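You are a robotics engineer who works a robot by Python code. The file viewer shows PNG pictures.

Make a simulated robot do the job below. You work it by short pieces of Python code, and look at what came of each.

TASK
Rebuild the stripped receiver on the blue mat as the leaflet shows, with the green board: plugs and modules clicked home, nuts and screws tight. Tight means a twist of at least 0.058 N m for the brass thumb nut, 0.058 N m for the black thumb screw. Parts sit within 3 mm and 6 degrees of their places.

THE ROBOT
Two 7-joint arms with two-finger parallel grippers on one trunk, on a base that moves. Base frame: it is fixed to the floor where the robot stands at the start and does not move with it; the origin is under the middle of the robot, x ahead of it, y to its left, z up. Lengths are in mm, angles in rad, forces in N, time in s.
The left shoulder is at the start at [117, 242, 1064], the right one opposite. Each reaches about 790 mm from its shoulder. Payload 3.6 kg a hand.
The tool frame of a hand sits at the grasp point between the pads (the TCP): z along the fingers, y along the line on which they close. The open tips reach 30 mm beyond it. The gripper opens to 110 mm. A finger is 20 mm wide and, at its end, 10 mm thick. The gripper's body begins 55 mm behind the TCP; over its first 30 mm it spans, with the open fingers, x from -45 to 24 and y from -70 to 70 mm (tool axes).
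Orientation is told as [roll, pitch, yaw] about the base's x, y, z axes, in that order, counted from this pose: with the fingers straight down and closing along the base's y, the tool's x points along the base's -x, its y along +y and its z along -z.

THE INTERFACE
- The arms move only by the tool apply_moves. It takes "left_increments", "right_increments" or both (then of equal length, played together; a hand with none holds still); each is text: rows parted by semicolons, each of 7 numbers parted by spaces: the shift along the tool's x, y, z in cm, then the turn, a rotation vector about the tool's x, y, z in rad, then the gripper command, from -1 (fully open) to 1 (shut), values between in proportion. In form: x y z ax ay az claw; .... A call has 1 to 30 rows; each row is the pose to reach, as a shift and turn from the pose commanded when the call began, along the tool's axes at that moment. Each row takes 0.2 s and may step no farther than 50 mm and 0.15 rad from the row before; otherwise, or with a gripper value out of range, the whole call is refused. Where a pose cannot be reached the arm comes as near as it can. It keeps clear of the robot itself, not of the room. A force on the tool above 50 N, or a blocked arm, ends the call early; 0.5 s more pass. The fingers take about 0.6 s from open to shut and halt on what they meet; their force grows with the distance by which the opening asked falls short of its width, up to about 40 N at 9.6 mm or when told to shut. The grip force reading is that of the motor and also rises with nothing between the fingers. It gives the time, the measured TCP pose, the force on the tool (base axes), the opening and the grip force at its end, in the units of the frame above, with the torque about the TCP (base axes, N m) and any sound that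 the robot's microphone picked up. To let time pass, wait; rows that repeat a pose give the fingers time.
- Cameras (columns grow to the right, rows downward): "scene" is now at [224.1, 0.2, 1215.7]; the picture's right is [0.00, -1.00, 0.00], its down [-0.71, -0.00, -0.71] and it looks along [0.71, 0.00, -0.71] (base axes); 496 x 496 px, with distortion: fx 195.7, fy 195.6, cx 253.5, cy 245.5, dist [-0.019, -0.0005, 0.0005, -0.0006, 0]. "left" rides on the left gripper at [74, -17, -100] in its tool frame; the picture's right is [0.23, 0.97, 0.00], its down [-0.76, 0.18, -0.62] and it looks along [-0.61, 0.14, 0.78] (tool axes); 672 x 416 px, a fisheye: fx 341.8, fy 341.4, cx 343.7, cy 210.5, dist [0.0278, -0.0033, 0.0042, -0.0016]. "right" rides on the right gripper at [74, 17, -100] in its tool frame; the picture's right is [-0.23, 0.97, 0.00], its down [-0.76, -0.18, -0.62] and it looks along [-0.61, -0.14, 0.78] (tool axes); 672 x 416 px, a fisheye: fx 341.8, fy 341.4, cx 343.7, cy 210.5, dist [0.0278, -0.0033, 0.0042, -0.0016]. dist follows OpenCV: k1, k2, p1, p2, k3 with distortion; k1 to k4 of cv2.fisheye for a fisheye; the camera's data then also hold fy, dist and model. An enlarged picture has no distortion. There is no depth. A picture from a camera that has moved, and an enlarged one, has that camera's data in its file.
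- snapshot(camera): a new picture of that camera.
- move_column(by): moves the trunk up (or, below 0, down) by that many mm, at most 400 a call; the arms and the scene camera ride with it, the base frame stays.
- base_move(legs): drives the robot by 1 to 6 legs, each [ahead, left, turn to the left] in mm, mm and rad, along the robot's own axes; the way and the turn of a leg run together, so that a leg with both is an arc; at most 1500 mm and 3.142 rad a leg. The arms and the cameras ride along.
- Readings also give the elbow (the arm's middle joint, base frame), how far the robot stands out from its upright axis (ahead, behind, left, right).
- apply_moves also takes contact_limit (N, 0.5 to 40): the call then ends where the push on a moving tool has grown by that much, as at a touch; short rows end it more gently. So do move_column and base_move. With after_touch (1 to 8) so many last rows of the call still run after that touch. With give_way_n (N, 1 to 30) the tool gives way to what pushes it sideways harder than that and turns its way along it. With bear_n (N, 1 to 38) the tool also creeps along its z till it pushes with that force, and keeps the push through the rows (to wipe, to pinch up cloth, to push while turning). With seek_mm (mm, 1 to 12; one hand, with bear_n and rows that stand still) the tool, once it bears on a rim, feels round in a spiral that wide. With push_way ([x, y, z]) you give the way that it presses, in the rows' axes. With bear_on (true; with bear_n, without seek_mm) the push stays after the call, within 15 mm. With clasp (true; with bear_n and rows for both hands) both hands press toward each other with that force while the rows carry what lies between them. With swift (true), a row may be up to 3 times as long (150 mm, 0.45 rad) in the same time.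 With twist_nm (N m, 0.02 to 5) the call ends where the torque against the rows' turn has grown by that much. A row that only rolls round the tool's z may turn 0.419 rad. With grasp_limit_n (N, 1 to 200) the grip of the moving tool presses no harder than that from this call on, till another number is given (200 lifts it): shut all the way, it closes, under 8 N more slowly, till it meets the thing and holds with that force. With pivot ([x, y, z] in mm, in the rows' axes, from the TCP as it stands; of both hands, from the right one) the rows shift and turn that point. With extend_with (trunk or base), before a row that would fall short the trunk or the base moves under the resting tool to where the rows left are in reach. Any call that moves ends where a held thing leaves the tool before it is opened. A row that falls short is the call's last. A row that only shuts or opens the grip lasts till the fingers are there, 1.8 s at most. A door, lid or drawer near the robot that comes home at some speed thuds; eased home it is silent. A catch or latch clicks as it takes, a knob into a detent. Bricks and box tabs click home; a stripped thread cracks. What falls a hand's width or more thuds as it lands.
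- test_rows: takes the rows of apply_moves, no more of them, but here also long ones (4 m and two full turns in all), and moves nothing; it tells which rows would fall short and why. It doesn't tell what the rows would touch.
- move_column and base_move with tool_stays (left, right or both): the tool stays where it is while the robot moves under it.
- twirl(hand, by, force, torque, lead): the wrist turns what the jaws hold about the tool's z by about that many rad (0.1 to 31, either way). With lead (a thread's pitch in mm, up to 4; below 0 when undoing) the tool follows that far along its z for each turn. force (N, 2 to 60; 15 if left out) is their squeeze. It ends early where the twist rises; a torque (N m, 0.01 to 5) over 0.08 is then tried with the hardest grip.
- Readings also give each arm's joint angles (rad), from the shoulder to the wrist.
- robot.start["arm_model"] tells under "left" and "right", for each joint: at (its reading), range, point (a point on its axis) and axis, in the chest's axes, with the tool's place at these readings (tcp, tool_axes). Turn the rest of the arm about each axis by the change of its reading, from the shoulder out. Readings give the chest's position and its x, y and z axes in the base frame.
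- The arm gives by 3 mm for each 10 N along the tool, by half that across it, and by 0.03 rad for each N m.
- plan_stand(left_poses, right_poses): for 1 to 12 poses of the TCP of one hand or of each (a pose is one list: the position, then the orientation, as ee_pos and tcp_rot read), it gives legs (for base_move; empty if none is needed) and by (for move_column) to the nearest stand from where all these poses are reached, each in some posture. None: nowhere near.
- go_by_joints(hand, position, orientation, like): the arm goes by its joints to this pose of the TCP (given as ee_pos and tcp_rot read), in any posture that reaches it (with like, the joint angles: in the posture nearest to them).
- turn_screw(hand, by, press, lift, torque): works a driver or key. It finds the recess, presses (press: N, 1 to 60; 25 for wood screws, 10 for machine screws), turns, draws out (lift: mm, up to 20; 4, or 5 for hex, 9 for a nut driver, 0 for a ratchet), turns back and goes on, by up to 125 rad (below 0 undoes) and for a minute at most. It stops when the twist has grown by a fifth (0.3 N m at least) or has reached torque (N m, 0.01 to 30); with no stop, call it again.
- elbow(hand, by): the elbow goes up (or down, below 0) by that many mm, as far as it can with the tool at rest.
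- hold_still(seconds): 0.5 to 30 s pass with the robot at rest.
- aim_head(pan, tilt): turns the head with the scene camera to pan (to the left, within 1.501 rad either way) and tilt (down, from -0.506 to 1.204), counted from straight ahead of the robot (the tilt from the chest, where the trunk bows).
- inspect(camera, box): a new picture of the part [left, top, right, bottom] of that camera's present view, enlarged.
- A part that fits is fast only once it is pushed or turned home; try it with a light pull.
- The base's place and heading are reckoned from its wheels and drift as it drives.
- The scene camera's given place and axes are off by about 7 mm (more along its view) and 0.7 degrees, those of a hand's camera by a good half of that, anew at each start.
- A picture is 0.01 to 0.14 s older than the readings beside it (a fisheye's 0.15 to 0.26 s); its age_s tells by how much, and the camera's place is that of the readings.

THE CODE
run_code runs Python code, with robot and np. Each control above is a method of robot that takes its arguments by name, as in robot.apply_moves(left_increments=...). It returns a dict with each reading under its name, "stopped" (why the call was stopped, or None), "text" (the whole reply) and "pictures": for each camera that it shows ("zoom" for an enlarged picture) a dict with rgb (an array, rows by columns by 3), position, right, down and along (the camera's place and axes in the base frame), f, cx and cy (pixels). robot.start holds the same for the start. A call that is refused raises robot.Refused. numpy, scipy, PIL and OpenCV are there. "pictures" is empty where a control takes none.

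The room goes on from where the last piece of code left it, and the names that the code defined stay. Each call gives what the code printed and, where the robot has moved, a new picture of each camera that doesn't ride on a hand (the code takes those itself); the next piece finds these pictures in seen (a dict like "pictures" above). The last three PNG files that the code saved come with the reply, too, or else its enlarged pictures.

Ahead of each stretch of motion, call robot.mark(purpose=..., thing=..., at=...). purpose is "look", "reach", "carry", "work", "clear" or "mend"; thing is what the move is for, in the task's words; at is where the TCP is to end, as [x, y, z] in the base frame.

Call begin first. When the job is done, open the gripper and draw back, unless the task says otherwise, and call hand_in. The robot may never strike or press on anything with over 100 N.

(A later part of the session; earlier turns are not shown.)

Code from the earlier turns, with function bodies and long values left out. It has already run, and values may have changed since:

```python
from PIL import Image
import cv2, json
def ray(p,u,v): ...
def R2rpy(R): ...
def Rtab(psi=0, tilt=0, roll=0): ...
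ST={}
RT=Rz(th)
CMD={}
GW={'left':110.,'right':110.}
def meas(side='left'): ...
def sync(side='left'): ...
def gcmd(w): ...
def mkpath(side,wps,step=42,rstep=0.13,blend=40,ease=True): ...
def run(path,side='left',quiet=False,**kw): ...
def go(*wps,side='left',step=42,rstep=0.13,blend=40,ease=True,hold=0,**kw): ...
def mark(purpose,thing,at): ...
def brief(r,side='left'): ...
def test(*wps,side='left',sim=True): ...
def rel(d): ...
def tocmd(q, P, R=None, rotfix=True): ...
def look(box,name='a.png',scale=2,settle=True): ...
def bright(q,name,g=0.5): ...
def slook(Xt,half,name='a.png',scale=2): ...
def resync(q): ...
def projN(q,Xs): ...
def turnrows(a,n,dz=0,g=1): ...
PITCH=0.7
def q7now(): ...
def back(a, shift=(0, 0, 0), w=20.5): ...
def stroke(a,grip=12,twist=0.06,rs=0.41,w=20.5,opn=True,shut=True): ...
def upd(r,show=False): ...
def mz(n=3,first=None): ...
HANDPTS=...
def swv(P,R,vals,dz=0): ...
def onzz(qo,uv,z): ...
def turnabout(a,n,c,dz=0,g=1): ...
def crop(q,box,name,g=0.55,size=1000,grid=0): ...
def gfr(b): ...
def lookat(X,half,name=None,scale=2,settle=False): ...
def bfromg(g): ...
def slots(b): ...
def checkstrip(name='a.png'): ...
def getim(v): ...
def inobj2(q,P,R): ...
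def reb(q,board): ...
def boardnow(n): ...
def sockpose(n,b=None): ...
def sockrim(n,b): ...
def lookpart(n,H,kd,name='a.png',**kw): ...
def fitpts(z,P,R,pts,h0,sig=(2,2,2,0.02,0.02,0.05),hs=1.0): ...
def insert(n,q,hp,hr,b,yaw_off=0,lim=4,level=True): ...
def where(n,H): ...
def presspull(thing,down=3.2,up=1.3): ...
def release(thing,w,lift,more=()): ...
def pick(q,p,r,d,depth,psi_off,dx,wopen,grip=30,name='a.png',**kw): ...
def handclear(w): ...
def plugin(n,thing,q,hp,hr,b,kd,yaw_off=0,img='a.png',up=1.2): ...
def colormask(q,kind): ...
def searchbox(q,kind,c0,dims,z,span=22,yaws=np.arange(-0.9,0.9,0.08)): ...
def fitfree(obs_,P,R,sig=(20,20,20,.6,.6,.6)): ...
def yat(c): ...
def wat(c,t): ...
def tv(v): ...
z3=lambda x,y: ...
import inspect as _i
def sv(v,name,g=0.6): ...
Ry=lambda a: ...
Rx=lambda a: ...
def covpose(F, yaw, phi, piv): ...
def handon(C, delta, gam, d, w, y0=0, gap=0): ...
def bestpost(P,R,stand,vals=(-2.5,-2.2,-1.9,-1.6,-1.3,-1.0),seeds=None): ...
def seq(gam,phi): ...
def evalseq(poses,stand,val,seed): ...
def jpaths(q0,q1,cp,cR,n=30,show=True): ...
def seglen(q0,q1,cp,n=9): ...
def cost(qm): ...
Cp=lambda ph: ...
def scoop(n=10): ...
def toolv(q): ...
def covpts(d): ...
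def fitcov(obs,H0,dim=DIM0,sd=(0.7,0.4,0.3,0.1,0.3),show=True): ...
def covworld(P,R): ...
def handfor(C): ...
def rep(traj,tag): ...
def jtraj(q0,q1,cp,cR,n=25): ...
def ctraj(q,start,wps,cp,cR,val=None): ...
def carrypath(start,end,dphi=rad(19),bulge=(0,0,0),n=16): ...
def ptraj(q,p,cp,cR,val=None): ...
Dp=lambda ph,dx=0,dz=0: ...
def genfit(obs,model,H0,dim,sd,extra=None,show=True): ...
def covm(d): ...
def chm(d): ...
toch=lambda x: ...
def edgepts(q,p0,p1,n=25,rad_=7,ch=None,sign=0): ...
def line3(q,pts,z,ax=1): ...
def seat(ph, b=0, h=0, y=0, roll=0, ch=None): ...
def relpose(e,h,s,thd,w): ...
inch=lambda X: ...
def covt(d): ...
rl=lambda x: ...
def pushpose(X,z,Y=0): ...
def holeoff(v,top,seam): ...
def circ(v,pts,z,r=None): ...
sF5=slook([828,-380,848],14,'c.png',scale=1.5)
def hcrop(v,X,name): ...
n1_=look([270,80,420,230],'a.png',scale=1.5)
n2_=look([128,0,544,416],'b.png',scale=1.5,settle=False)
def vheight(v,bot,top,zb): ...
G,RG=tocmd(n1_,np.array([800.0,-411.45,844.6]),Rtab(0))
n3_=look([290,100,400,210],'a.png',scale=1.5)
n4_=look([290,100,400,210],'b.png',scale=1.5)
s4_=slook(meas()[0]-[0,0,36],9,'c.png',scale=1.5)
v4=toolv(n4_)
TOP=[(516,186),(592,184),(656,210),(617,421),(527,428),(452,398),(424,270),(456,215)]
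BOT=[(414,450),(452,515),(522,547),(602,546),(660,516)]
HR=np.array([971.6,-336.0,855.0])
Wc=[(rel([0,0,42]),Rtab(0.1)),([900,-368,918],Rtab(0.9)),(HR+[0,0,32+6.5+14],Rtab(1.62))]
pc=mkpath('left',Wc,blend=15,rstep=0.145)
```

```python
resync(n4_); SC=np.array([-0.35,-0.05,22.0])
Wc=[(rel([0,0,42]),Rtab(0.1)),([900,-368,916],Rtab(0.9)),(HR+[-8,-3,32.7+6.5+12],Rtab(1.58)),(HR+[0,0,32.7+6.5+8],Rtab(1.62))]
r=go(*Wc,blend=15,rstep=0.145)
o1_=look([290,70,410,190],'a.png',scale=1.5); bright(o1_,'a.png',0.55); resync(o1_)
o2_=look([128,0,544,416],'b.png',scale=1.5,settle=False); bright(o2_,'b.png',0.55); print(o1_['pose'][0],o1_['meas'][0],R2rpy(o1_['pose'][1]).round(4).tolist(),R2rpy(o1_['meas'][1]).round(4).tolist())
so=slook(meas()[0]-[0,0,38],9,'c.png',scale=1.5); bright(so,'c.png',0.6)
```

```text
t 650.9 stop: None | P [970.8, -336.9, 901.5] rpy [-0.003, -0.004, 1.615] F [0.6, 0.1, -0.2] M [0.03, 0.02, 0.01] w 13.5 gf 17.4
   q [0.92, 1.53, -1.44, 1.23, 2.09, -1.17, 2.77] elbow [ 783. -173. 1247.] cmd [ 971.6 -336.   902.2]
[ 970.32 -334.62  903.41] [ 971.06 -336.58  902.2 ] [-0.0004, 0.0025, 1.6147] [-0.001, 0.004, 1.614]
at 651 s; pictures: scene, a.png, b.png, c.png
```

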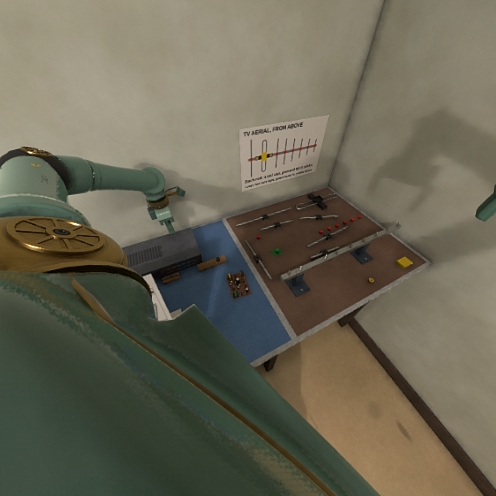

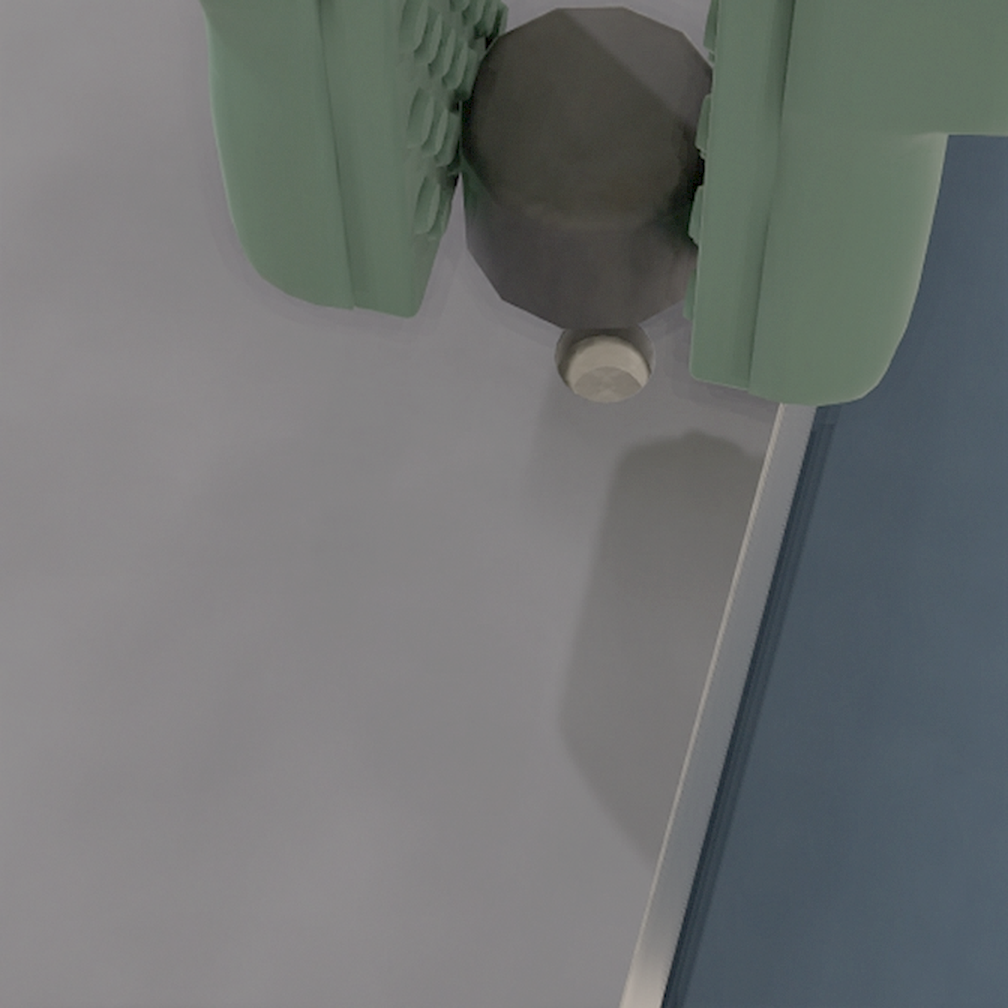

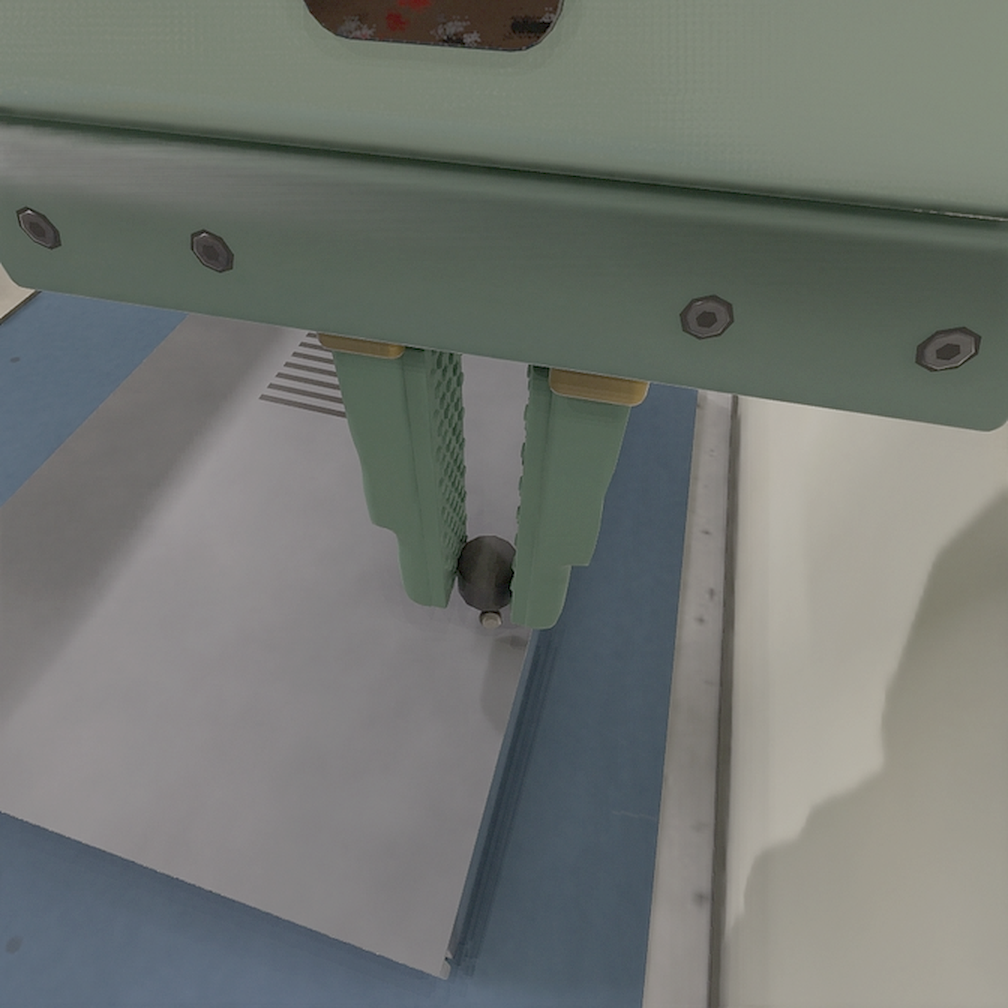

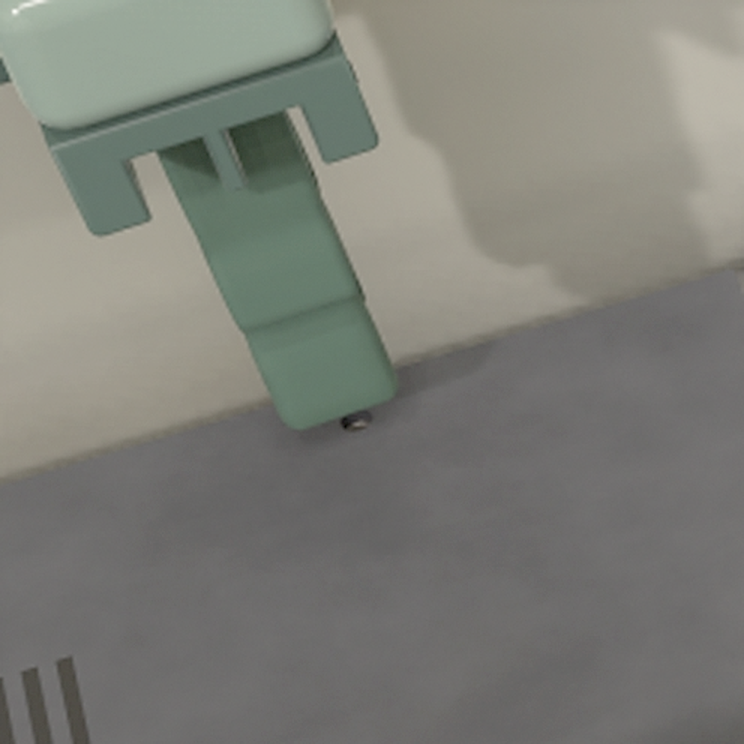

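```python
mo=crop(o1_,(530,300,680,430),'a.png',g=0.5,size=900)
re_=edgepts(o2_,(10,815),(430,972),rad_=6)
RIM=[(555,358),(560,380),(580,398),(605,403),(633,396),(651,378),(655,358),(650,340),(560,340)]
for z in (854,855,856,857):
    c_,r_,e_=circ(o1_,RIM,z); X=np.array([onzz(o2_,p_,z) for p_ in re_]); kk=np.polyfit(X[:,0],X[:,1],1); print(z,c_.round(2),round(r_,2),'to right edge',round(c_[1]-np.polyval(kk,c_[0]),2),'yaw',round(kk[0],4))
Pt,Rt=o1_['pose']; print('screw axis at tip',Pt+Rt@[SC[0],SC[1],39])
```

```text
a.png origin (530, 300) scale 6.0
854 [ 971.29 -334.59] 3.11 to right edge 75.35 yaw -0.0147
855 [ 971.41 -335.1 ] 3.09 to right edge 74.84 yaw -0.0147
856 [ 971.54 -335.6 ] 3.07 to right edge 74.34 yaw -0.0147
857 [ 971.66 -336.11] 3.05 to right edge 73.84 yaw -0.0147
screw axis at tip [ 970.37 -334.37  864.41]
at 651 s; pictures: a.png
```

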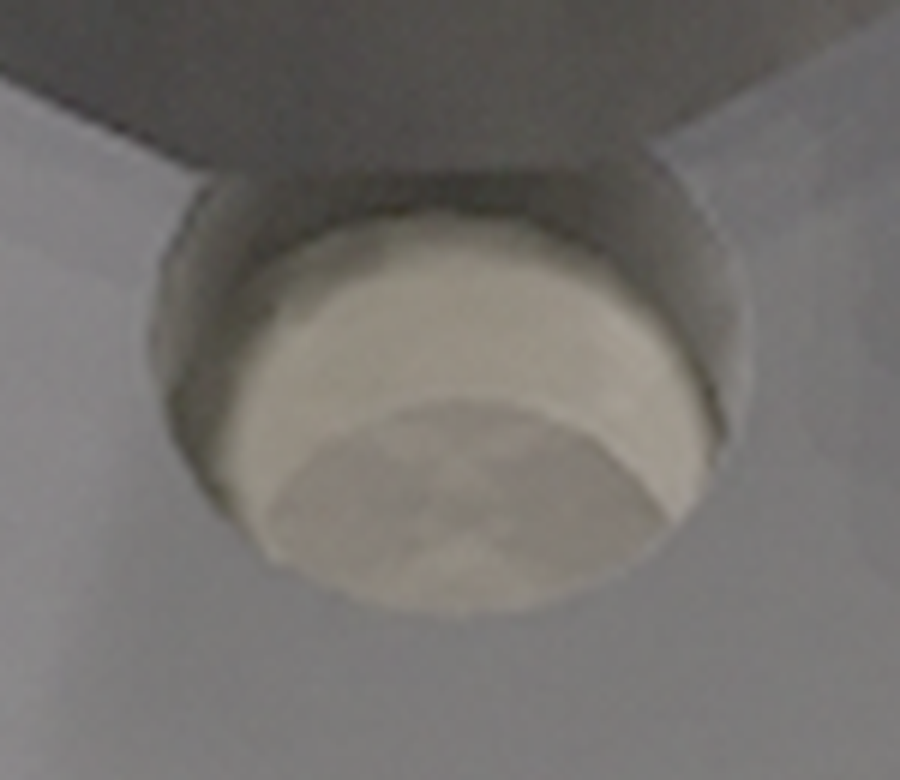

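```python
z0_=o1_['meas'][0][2]
r=go((rel([1.4,-1.05,-5.5]),),(rel([1.4,-1.05,-15]),),step=2.2,contact_limit=3,blend=0.5)
o3_=look([290,100,400,210],'a.png',scale=1.5); bright(o3_,'a.png',0.55); print('down',z0_-o3_['meas'][0][2],o1_['pose'][0]-o3_['pose'][0],RT.T@np.array(ST['left_mean force']))
```

```text
t 653.4 stop: stopped in row 8 (left hand): the force on the tool changed by as much as was asked; the commanded pose now lies on the row's line, as far along as the tool got | P [972.0, -336.3, 889.9] rpy [-0.001, 0.004, 1.614] F [-0.4, 1.1, -1.4] M [0.0, 0.04, 0.02] w 13.5 gf 17.0
   q [0.9, 1.51, -1.44, 1.19, 2.1, -1.14, 2.73] elbow [ 783. -178. 1241.] cmd [ 972.  -336.3  889.9]
   > stopped in row 8 (left hand): the force on the tool changed by as much as was asked; the commanded pose now lies on the row's line, as far along as the tool got
down 12.300000000000068 [-2.49  1.07 12.55] [-1.15  0.59 -1.17]
at 654 s; pictures: scene, a.png
```

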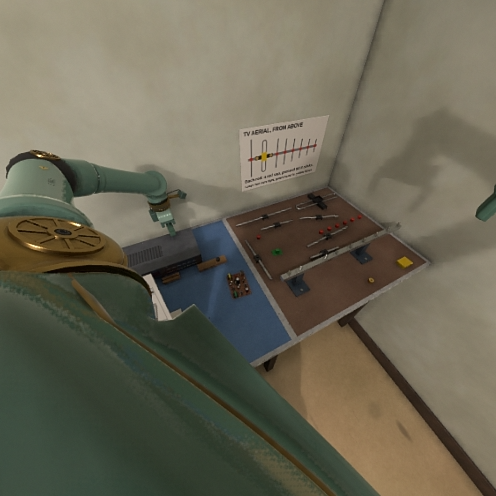

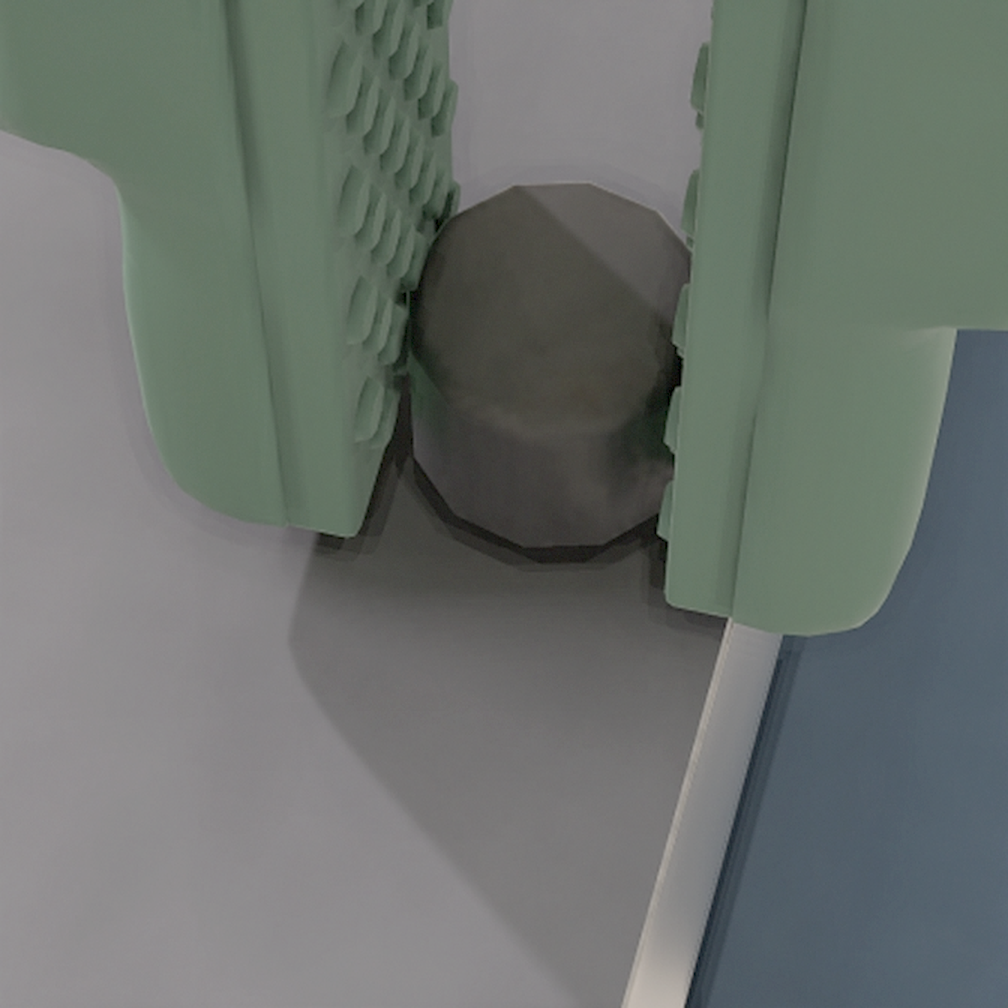

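```python
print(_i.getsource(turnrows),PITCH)
mark('work','black thumb screw',meas()[0]-[0,0,2])
q70=q7now(); zA=meas()[0][2]
r=upd(robot.apply_moves(left_increments=turnabout(3.8,10,SC),bear_n=2.5,twist_nm=0.06,grasp_limit_n=20)); sync(); GW['left']=0; brief(r); print('turned',q70-q7now(),'dz',meas()[0][2]-zA)
o4_=look([290,100,400,210],'a.png',scale=1.5); bright(o4_,'a.png',0.55); print(RT.T@np.array(ST['left_mean force']),ST['left_torque'],o4_['pose'][0])
```

```text
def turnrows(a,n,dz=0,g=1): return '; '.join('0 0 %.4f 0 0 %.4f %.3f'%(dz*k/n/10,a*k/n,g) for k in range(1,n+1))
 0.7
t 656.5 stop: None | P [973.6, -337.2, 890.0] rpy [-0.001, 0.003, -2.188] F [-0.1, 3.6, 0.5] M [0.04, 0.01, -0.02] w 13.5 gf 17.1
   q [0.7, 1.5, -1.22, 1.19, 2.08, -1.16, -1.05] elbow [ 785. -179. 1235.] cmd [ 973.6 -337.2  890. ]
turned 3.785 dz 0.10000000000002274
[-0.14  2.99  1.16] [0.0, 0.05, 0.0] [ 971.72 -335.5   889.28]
at 657 s; pictures: scene, a.png
```

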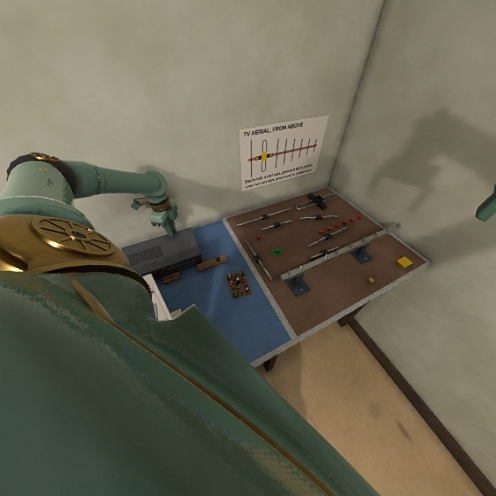

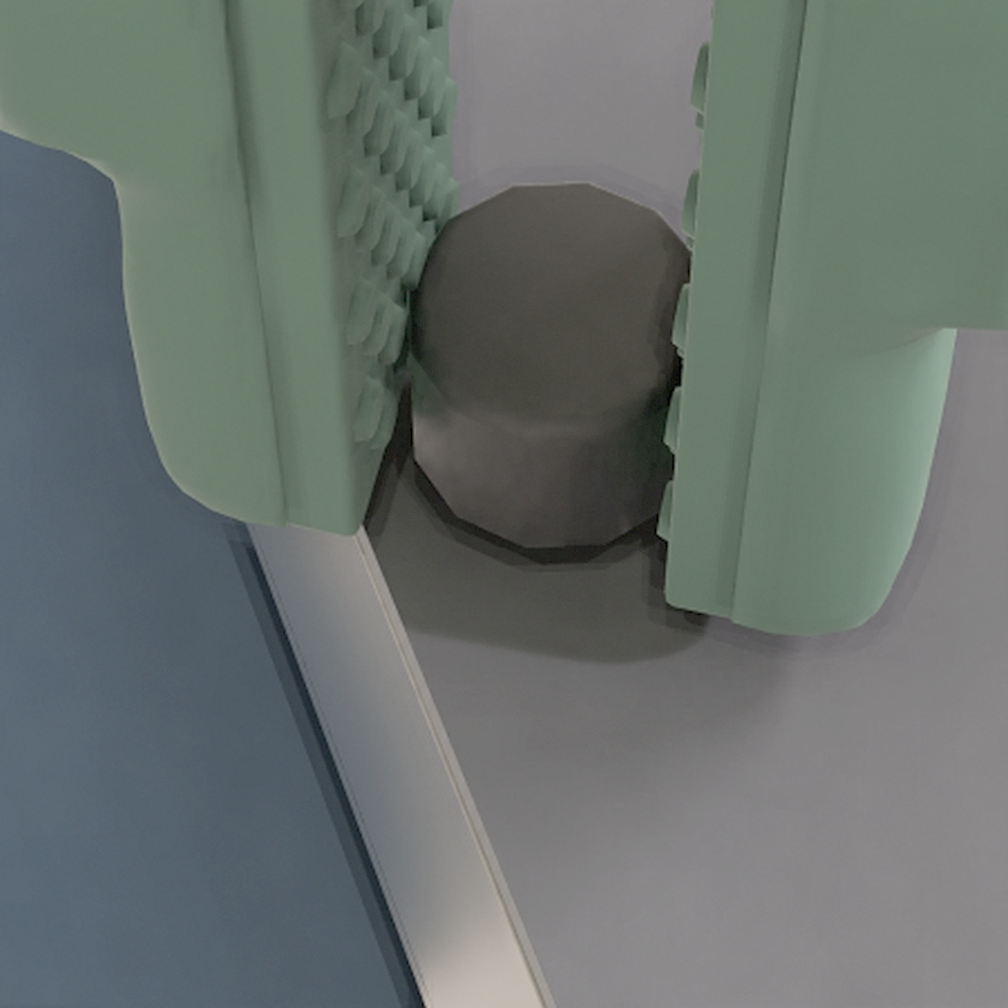

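```python
def opn(w=20.5):
    r=upd(robot.apply_moves(left_increments='0 0 0 0 0 0 %.3f'%gcmd(w))); GW['left']=w; return r
def headfit(name='a.png',z0=22.0,H=10.75,Rr=7.3,settle=True):
    # dark head against the grey cover: fit its outline in tool axes
    v=look([290,100,400,210],None,scale=1.5,settle=settle); t=toolv(v); g=cv2.GaussianBlur(v['img'].astype(float).mean(2),(0,0),1.5)
    from scipy.ndimage import map_coordinates as mcx
    A=np.radians(np.r_[np.arange(125,236,5)]); B_=np.radians(np.arange(-50,51,5))
    def pts(x): return projN(t,np.c_[x[0]+7.13*np.cos(A),x[1]+7.13*np.sin(A),np.full(len(A),x[2])]),projN(t,np.c_[x[0]+7.25*np.cos(B_),x[1]+7.25*np.sin(B_),np.full(len(B_),x[2]+H)])
    return v,t,pts
opn(); R_=CMD['left'][1]
r=back(3.8,shift=R_.T@np.array([0,0.5,0])); brief(r)
v,t,pf_=headfit()
im=(np.clip(v['img']/255.,0,1)**0.55*255).astype(np.uint8)
for s_ in pf_([0,0,22]):
    for u_ in s_: cv2.circle(im,tuple(np.round(u_).astype(int)),2,(255,0,0),-1)
Image.fromarray(im).save('a.png'); print(v['pose'][0],v['meas'][0])
```

```text
t 660.6 stop: None | P [972.6, -336.2, 888.5] rpy [0.003, 0.003, 1.618] F [-0.2, 0.2, 0.1] M [0.01, -0.03, 0.0] w 20.0 gf 0.1
   q [0.68, 1.5, -1.2, 1.18, 2.09, -1.16, 2.75] elbow [ 786. -178. 1231.] cmd [ 973.6 -336.7  890. ]
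[ 972.84 -336.24  888.82] [ 972.56 -335.96  888.4 ]
at 661 s; pictures: scene, a.png
```

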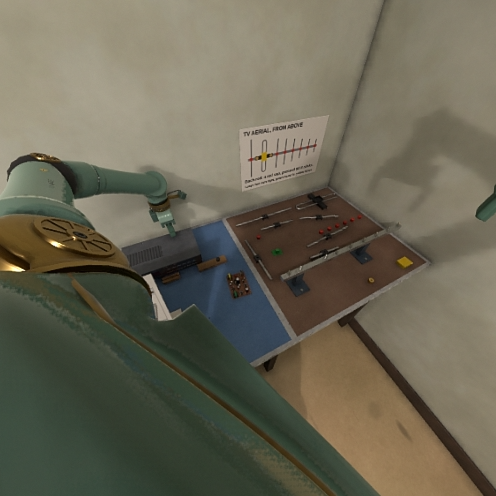

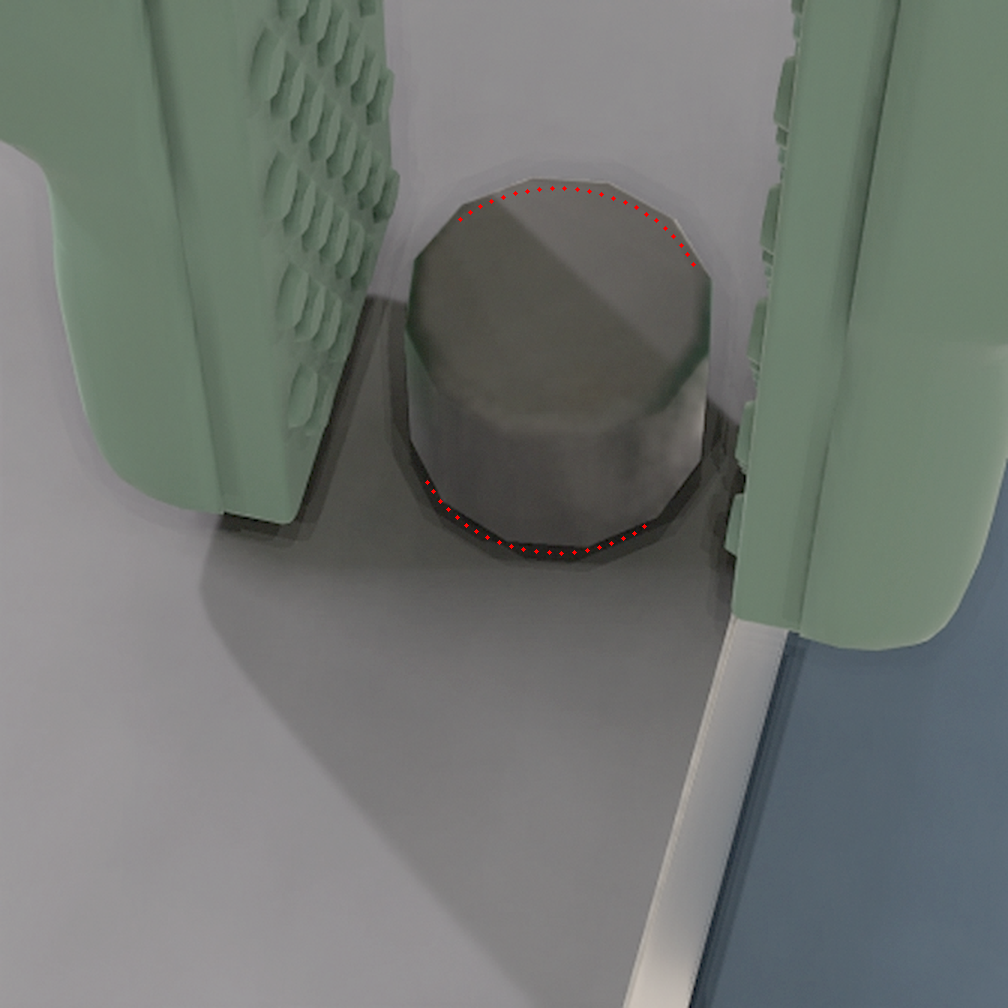

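```python
tot=3.8
for i_ in range(3):
    q70=q7now(); r=stroke(3.8,grip=20,twist=0.06); tot+=q70-q7now()
    if r['stopped'] or np.linalg.norm(r['left_ft_force'])>6: break
    r=back(3.8,shift=(0,0,-0.3))
print('total',tot); brief(r)
v,t,pf_=headfit()
im=(np.clip(v['img']/255.,0,1)**0.55*255).astype(np.uint8)
for s_ in pf_([0,0,22]):
    for u_ in s_: cv2.circle(im,tuple(np.round(u_).astype(int)),2,(255,0,0),-1)
Image.fromarray(im).save('a.png'); print(v['pose'][0],v['meas'][0])
```

```text
stroke t 664.4 turned 3.79 Mz -0.02 F [-0.3, -0.1, -0.5] w 20.8 None
stroke t 670.3 turned 3.80 Mz 0.02 F [0.7, -0.3, -0.3] w 20.2 None
stroke t 676.3 turned 3.78 Mz -0.02 F [0.1, -0.3, 0.3] w 20.5 None
total 15.172999999999998
t 678.8 stop: None | P [971.9, -335.0, 889.7] rpy [0.001, 0.002, 1.626] F [-0.0, -0.4, -0.5] M [-0.01, -0.04, 0.0] w 20.5 gf 0.0
   q [0.35, 1.49, -0.83, 1.18, 2.05, -1.19, 2.77] elbow [ 783. -175. 1230.] cmd [ 973.6 -336.7  889.6]
[ 974.24 -335.15  888.78] [ 972.36 -335.35  889.7 ]
at 679 s; pictures: scene, a.png
```

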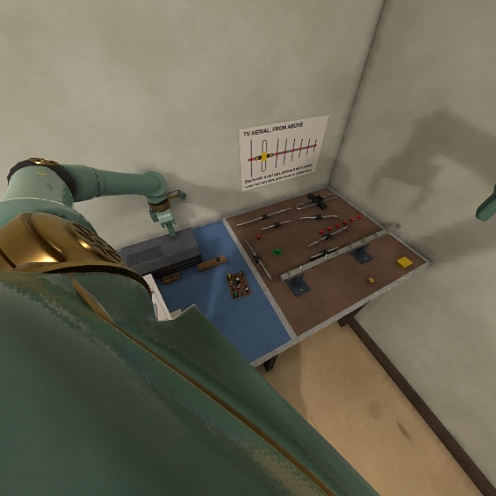

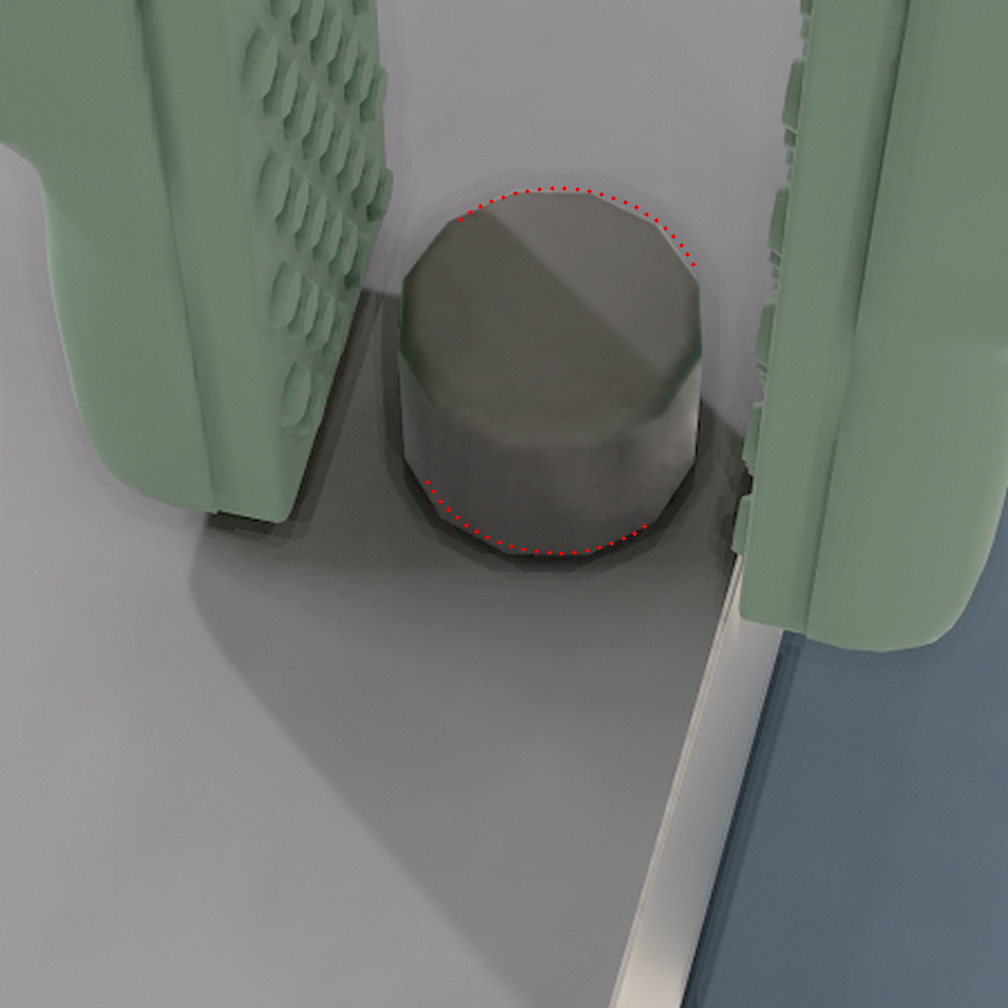

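```python
for i_ in range(4):
    q70=q7now(); r=stroke(3.8,grip=20,twist=0.06); tot+=q70-q7now()
    if r['stopped'] or np.linalg.norm(r['left_ft_force'])>6: break
    r=back(3.8,shift=(0,0,-0.3))
print('total',tot); brief(r)
v,t,pf_=headfit()
im=(np.clip(v['img']/255.,0,1)**0.55*255).astype(np.uint8)
for s_ in pf_([0,0,22]):
    for u_ in s_: cv2.circle(im,tuple(np.round(u_).astype(int)),2,(255,0,0),-1)
Image.fromarray(im).save('a.png'); print(v['pose'][0],v['meas'][0],ST['left_torque'],R2rpy(meas()[1]))
```

```text
stroke t 682.6 turned 3.80 Mz 0.02 F [0.9, 0.4, -0.6] w 22.6 None
stroke t 688.5 turned 3.80 Mz -0.01 F [-0.6, 0.5, 0.2] w 20.7 None
stroke t 693.8 turned 3.19 Mz -0.09 F [-2.8, 0.5, -0.2] w 13.6 stopped in row 11 (left hand): the torque grew by the amount asked; the commanded pose is now the measured one
total 25.965999999999998
t 693.8 stop: stopped in row 11 (left hand): the torque grew by the amount asked; the commanded pose is now the measured one | P [972.5, -336.6, 887.5] rpy [-0.004, 0.001, -1.568] F [-2.5, 1.4, -0.2] M [0.03, 0.06, -0.09] w 13.6 gf 18.7
   q [0.32, 1.48, -0.79, 1.18, 2.04, -1.21, -0.41] elbow [ 785. -175. 1225.] cmd [ 972.5 -336.6  887.5]
   > stopped in row 11 (left hand): the torque grew by the amount asked; the commanded pose is now the measured one
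[ 972.6  -336.11  887.9 ] [ 972.55 -336.59  887.5 ] [0.03, 0.01, -0.05] [-0.    0.   -1.56]
at 694 s; pictures: scene, a.png
```

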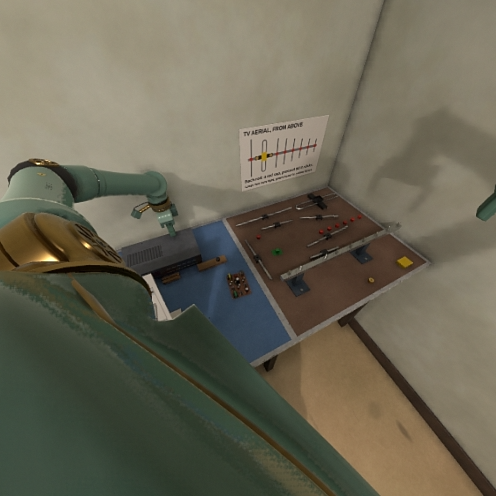

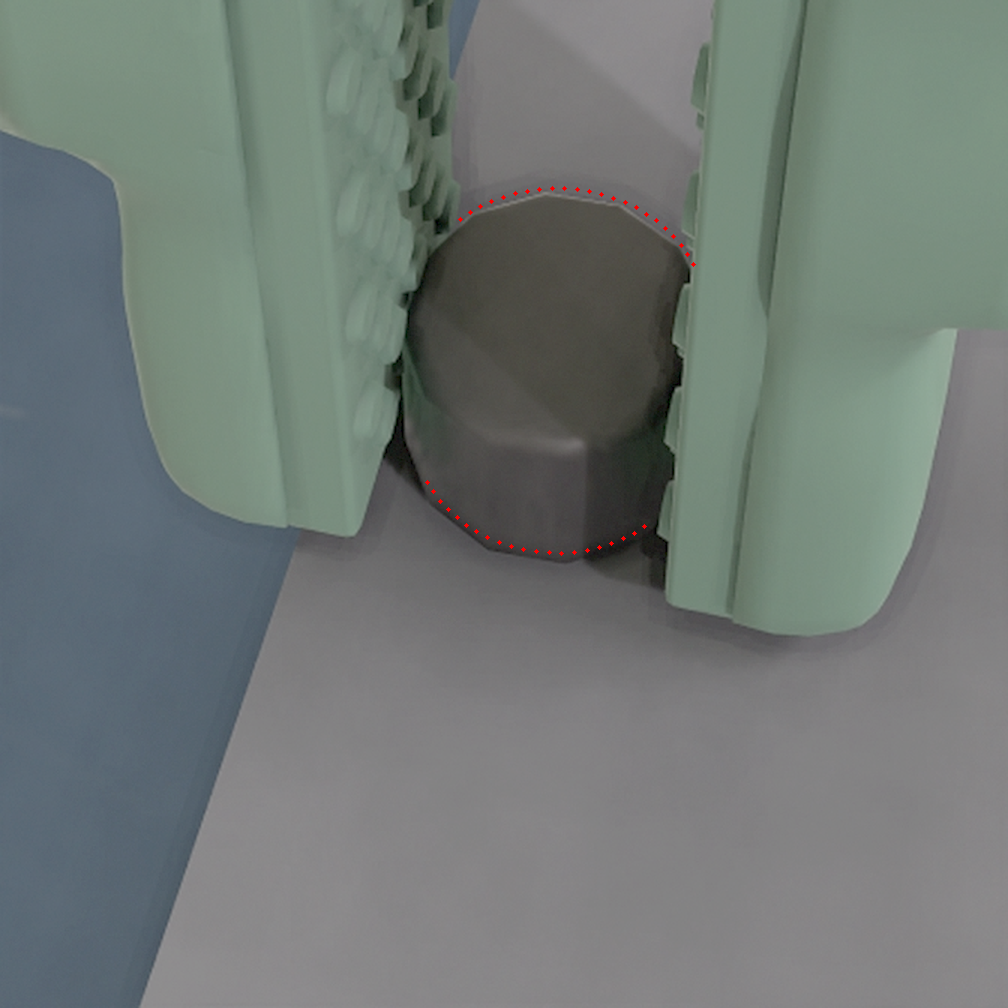

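```python
print(mz(3))
sF6=slook([828,-380,848],14,None,scale=1.5)
Image.fromarray(np.hstack([(np.clip(x['img'][250:560,330:640]/255.,0,1)**0.55*255).astype(np.uint8) for x in (sF5,sF6)])).resize((1240,620),Image.LANCZOS).save('a.png')
ow=look([128,0,544,416],'b.png',scale=1.5,settle=False); bright(ow,'b.png',0.55)
be=edgepts(v,(292,560),(142,1000),rad_=8); print(line3(v,be,855.6))
```

```text
(-0.02666666666666667, [-0.03, -0.04, -0.01])
yaw -0.0140 at [ 983.4 -324.9]..[ 983.7 -303.3] rms 0.00
at 696 s; pictures: scene, a.png, b.png
```

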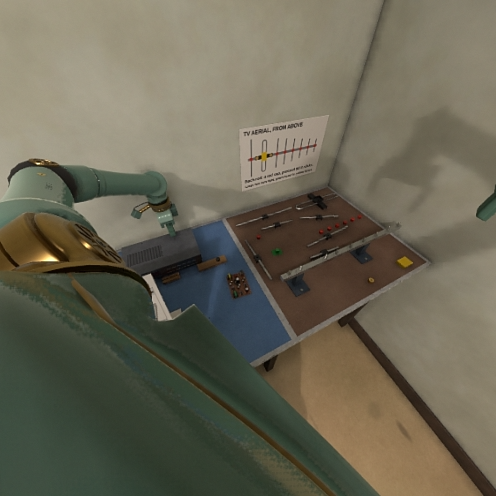

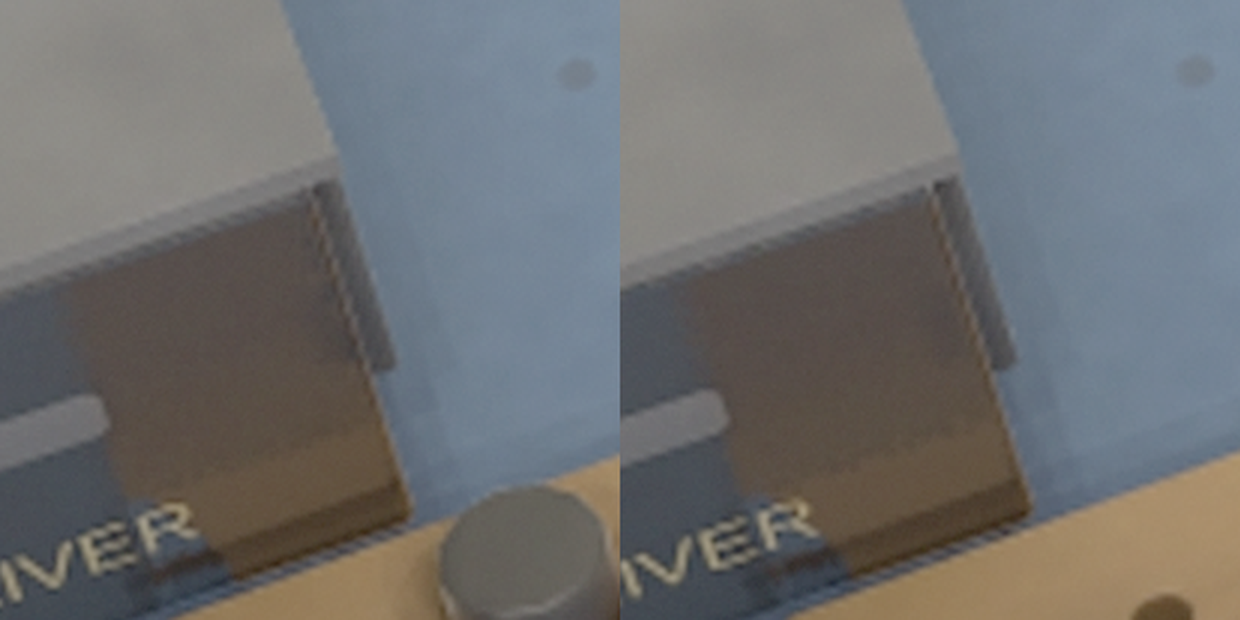

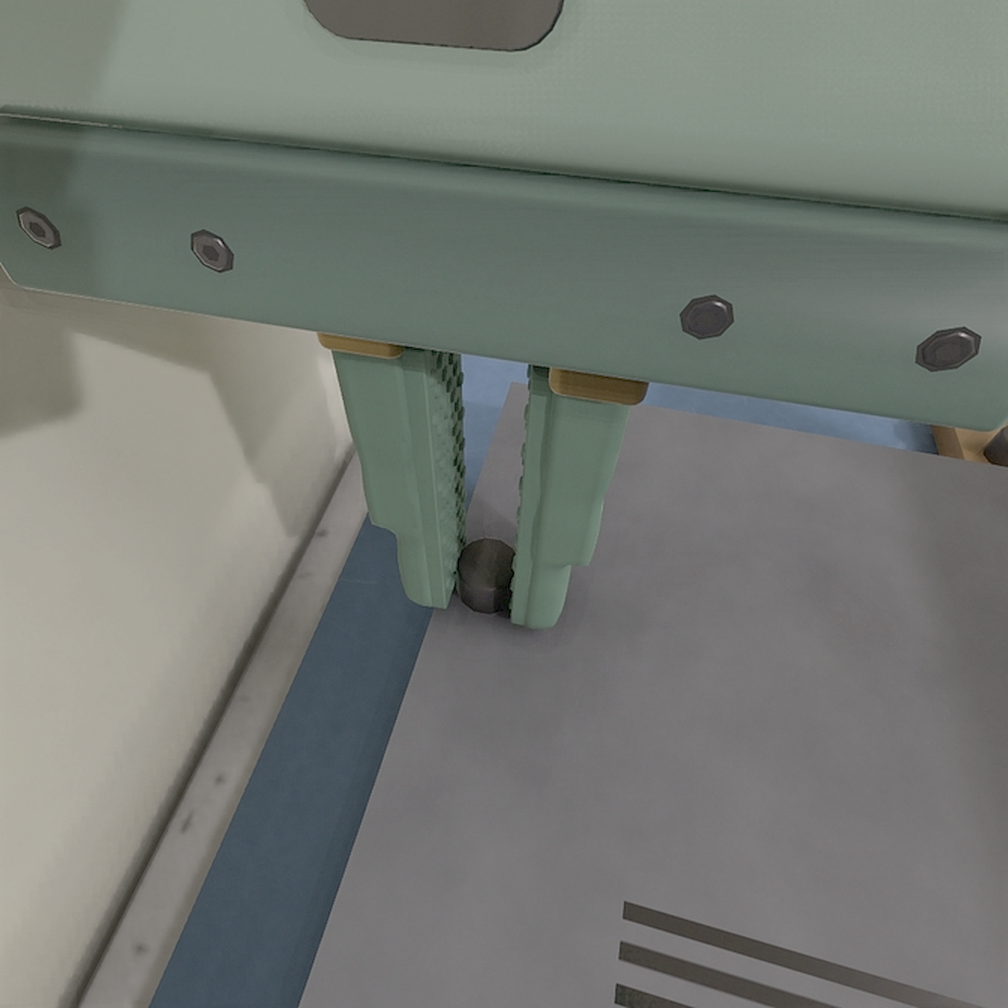

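```python
opn(); R_=CMD['left'][1]
r=back(2.4,shift=R_.T@np.array([-0.3,0.2,0])); print(q7now())
v,t,pf_=headfit(settle=False); bright(v,'a.png',0.55); vb=v
r=upd(robot.twirl(hand='left',by=2.0,force=30,torque=0.085,lead=0.7)); sync(); GW['left']=r['left_gripper_width']; brief(r); print(r.get('fingers rolled'),r.get('strokes'))
v,t,pf_=headfit(); bright(v,'b.png',0.55)
```

```text
1.984
t 708.0 stop: the twist at the wrist rose to the torque asked for | P [972.9, -337.5, 887.3] rpy [0.009, 0.003, 0.785] F [1.0, 0.3, -1.1] M [-0.03, 0.0, 0.01] w 22.9 gf 0.0
   q [0.36, 1.48, -0.84, 1.17, 2.05, -1.22, 1.93] elbow [ 782. -176. 1222.] cmd [ 972.9 -337.5  887.3]
   > fingers rolled: 0.035
   > strokes: 2
   > stopped: the twist at the wrist rose to the torque asked for
0.035 2
at 709 s; pictures: scene, a.png, b.png
```

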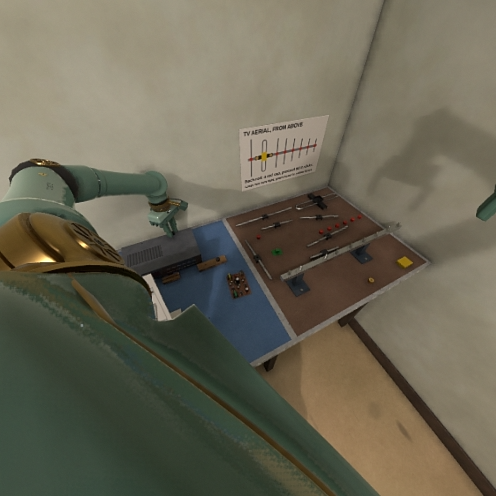

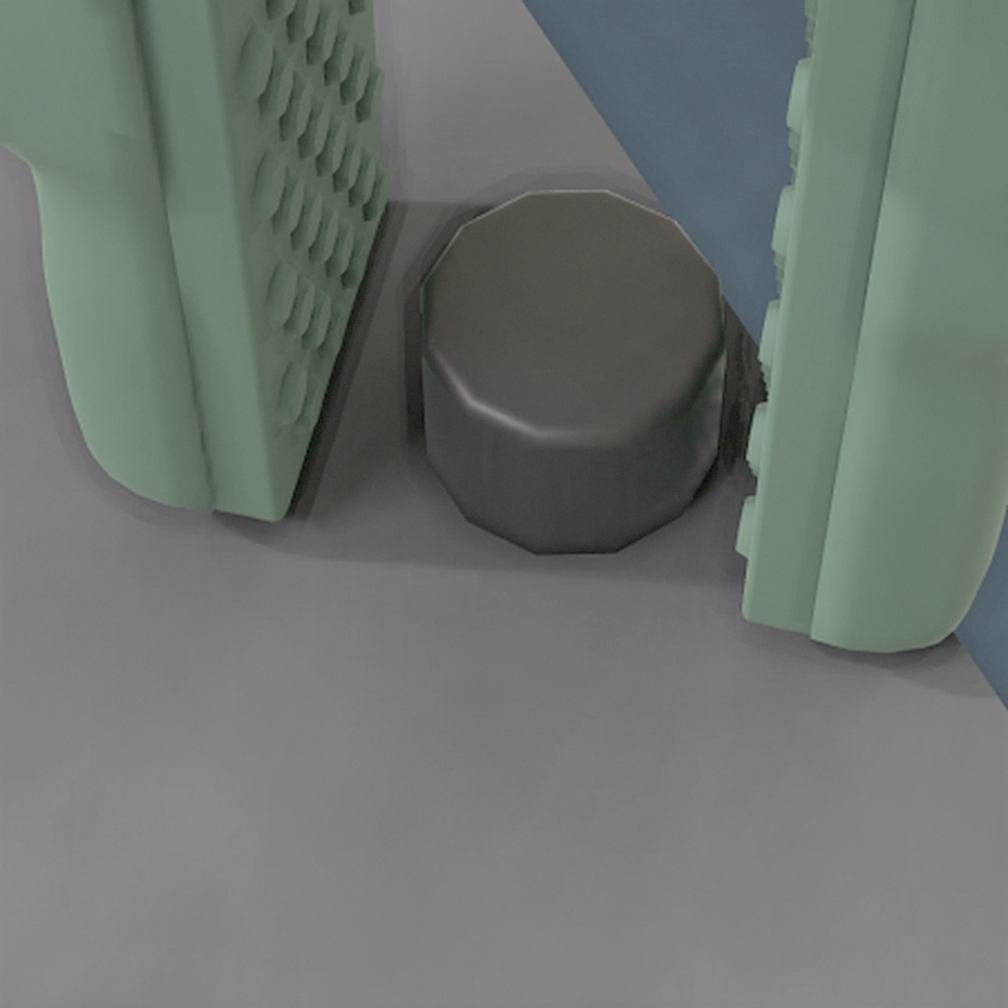

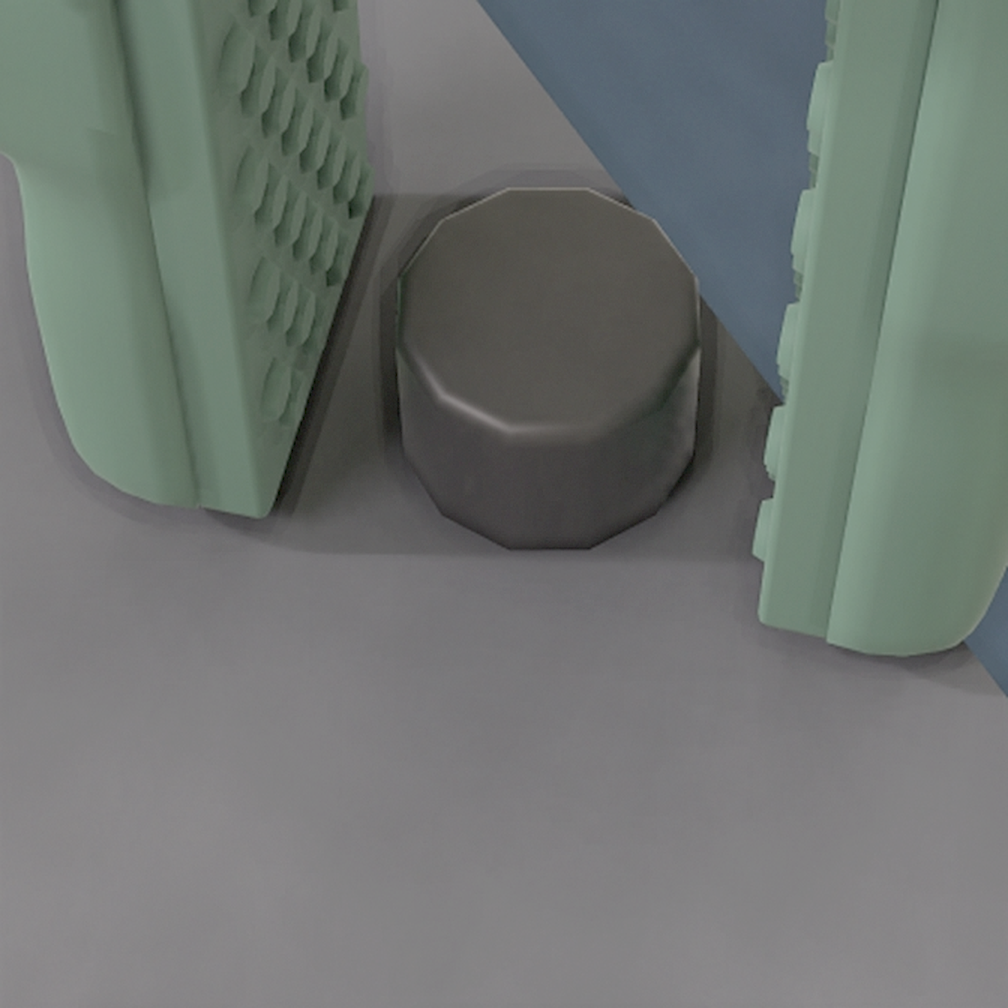

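```python
resync(v); S2h=np.array([800.0,-461.4,866.])
W=[(rel([0,0,16]),),(rel([-6,-4,28]),),([830,-440,908],Rtab(0.1),24),(S2h+[0,0,20],Rtab(0)),(S2h,)]
test(*W); p=mkpath('left',W,blend=15,step=38); print([x[0].round(0).tolist() for x in p])
swv(S2h,Rtab(0),[-2.0,-1.5,-1.0,-0.6])
```

```text
test: every row is in reach
 sim: err 0.0 q [0.43, 1.3, -0.82, 1.73, 1.62, -1.39, 1.98] elbow [ 777. -199. 1177.] d 433 leaflet clearance 148
[[971.0, -338.0, 905.0], [949.0, -354.0, 914.0], [924.0, -372.0, 913.0], [900.0, -389.0, 912.0], [875.0, -407.0, 910.0], [851.0, -425.0, 909.0], [825.0, -444.0, 904.0], [801.0, -461.0, 884.0], [800.0, -461.0, 866.0]]
   -2.0 [1.42, 1.35, -2.0, 1.73, 1.67, -1.09, 1.96] [ 793. -232. 1233.] 182 
   -1.5 [0.99, 1.36, -1.5, 1.73, 1.65, -1.21, 1.97] [ 789. -218. 1211.] 170 
   -1.0 [0.57, 1.33, -1.0, 1.73, 1.63, -1.33, 1.98] [ 781. -205. 1188.] 155 
   -0.6 [0.27, 1.25, -0.6, 1.73, 1.6, -1.48, 1.99] [ 770. -193. 1159.] 135
at 709 s; pictures: scene
```

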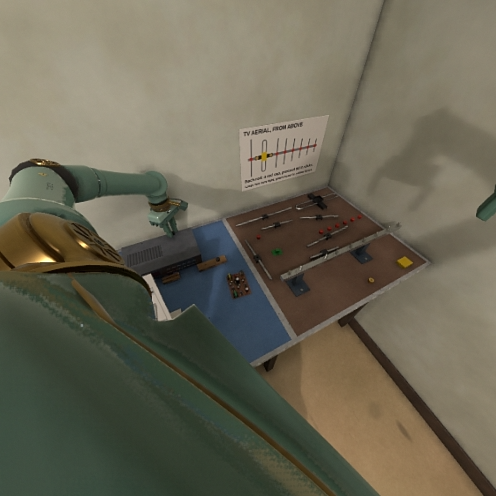

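```python
P0,R0_=CMD['left']; w0=GW['left']
mark('clear','black thumb screw',P0+[0,0,20])
run([(P0+[0,0,7],R0_,w0),(P0+[0,0,19],R0_,w0)],quiet=True)
mark('reach','black thumb screw',[800,-461.4,844.5])
r=go((rel([-14,-10,9]),),([830,-440,908],Rtab(0.1),24),(S2h+[0,0,20],Rtab(0)),(S2h,),blend=15,step=38)
n5_=look([270,80,420,230],'a.png',scale=1.5); bright(n5_,'a.png',0.6); resync(n5_); print(n5_['pose'][0],n5_['meas'][0])
```

```text
t 711.5 stop: None | P [800.6, -462.6, 866.0] rpy [-0.001, -0.002, -0.001] F [1.3, -0.0, -0.3] M [-0.01, 0.0, -0.02] w 23.6 gf 0.1
   q [0.42, 1.3, -0.81, 1.74, 1.61, -1.39, 1.98] elbow [ 780. -200. 1175.] cmd [ 800.  -461.4  866. ]
[ 800.14 -461.    866.89] [ 800.66 -462.48  866.4 ]
at 712 s; pictures: scene, a.png
```

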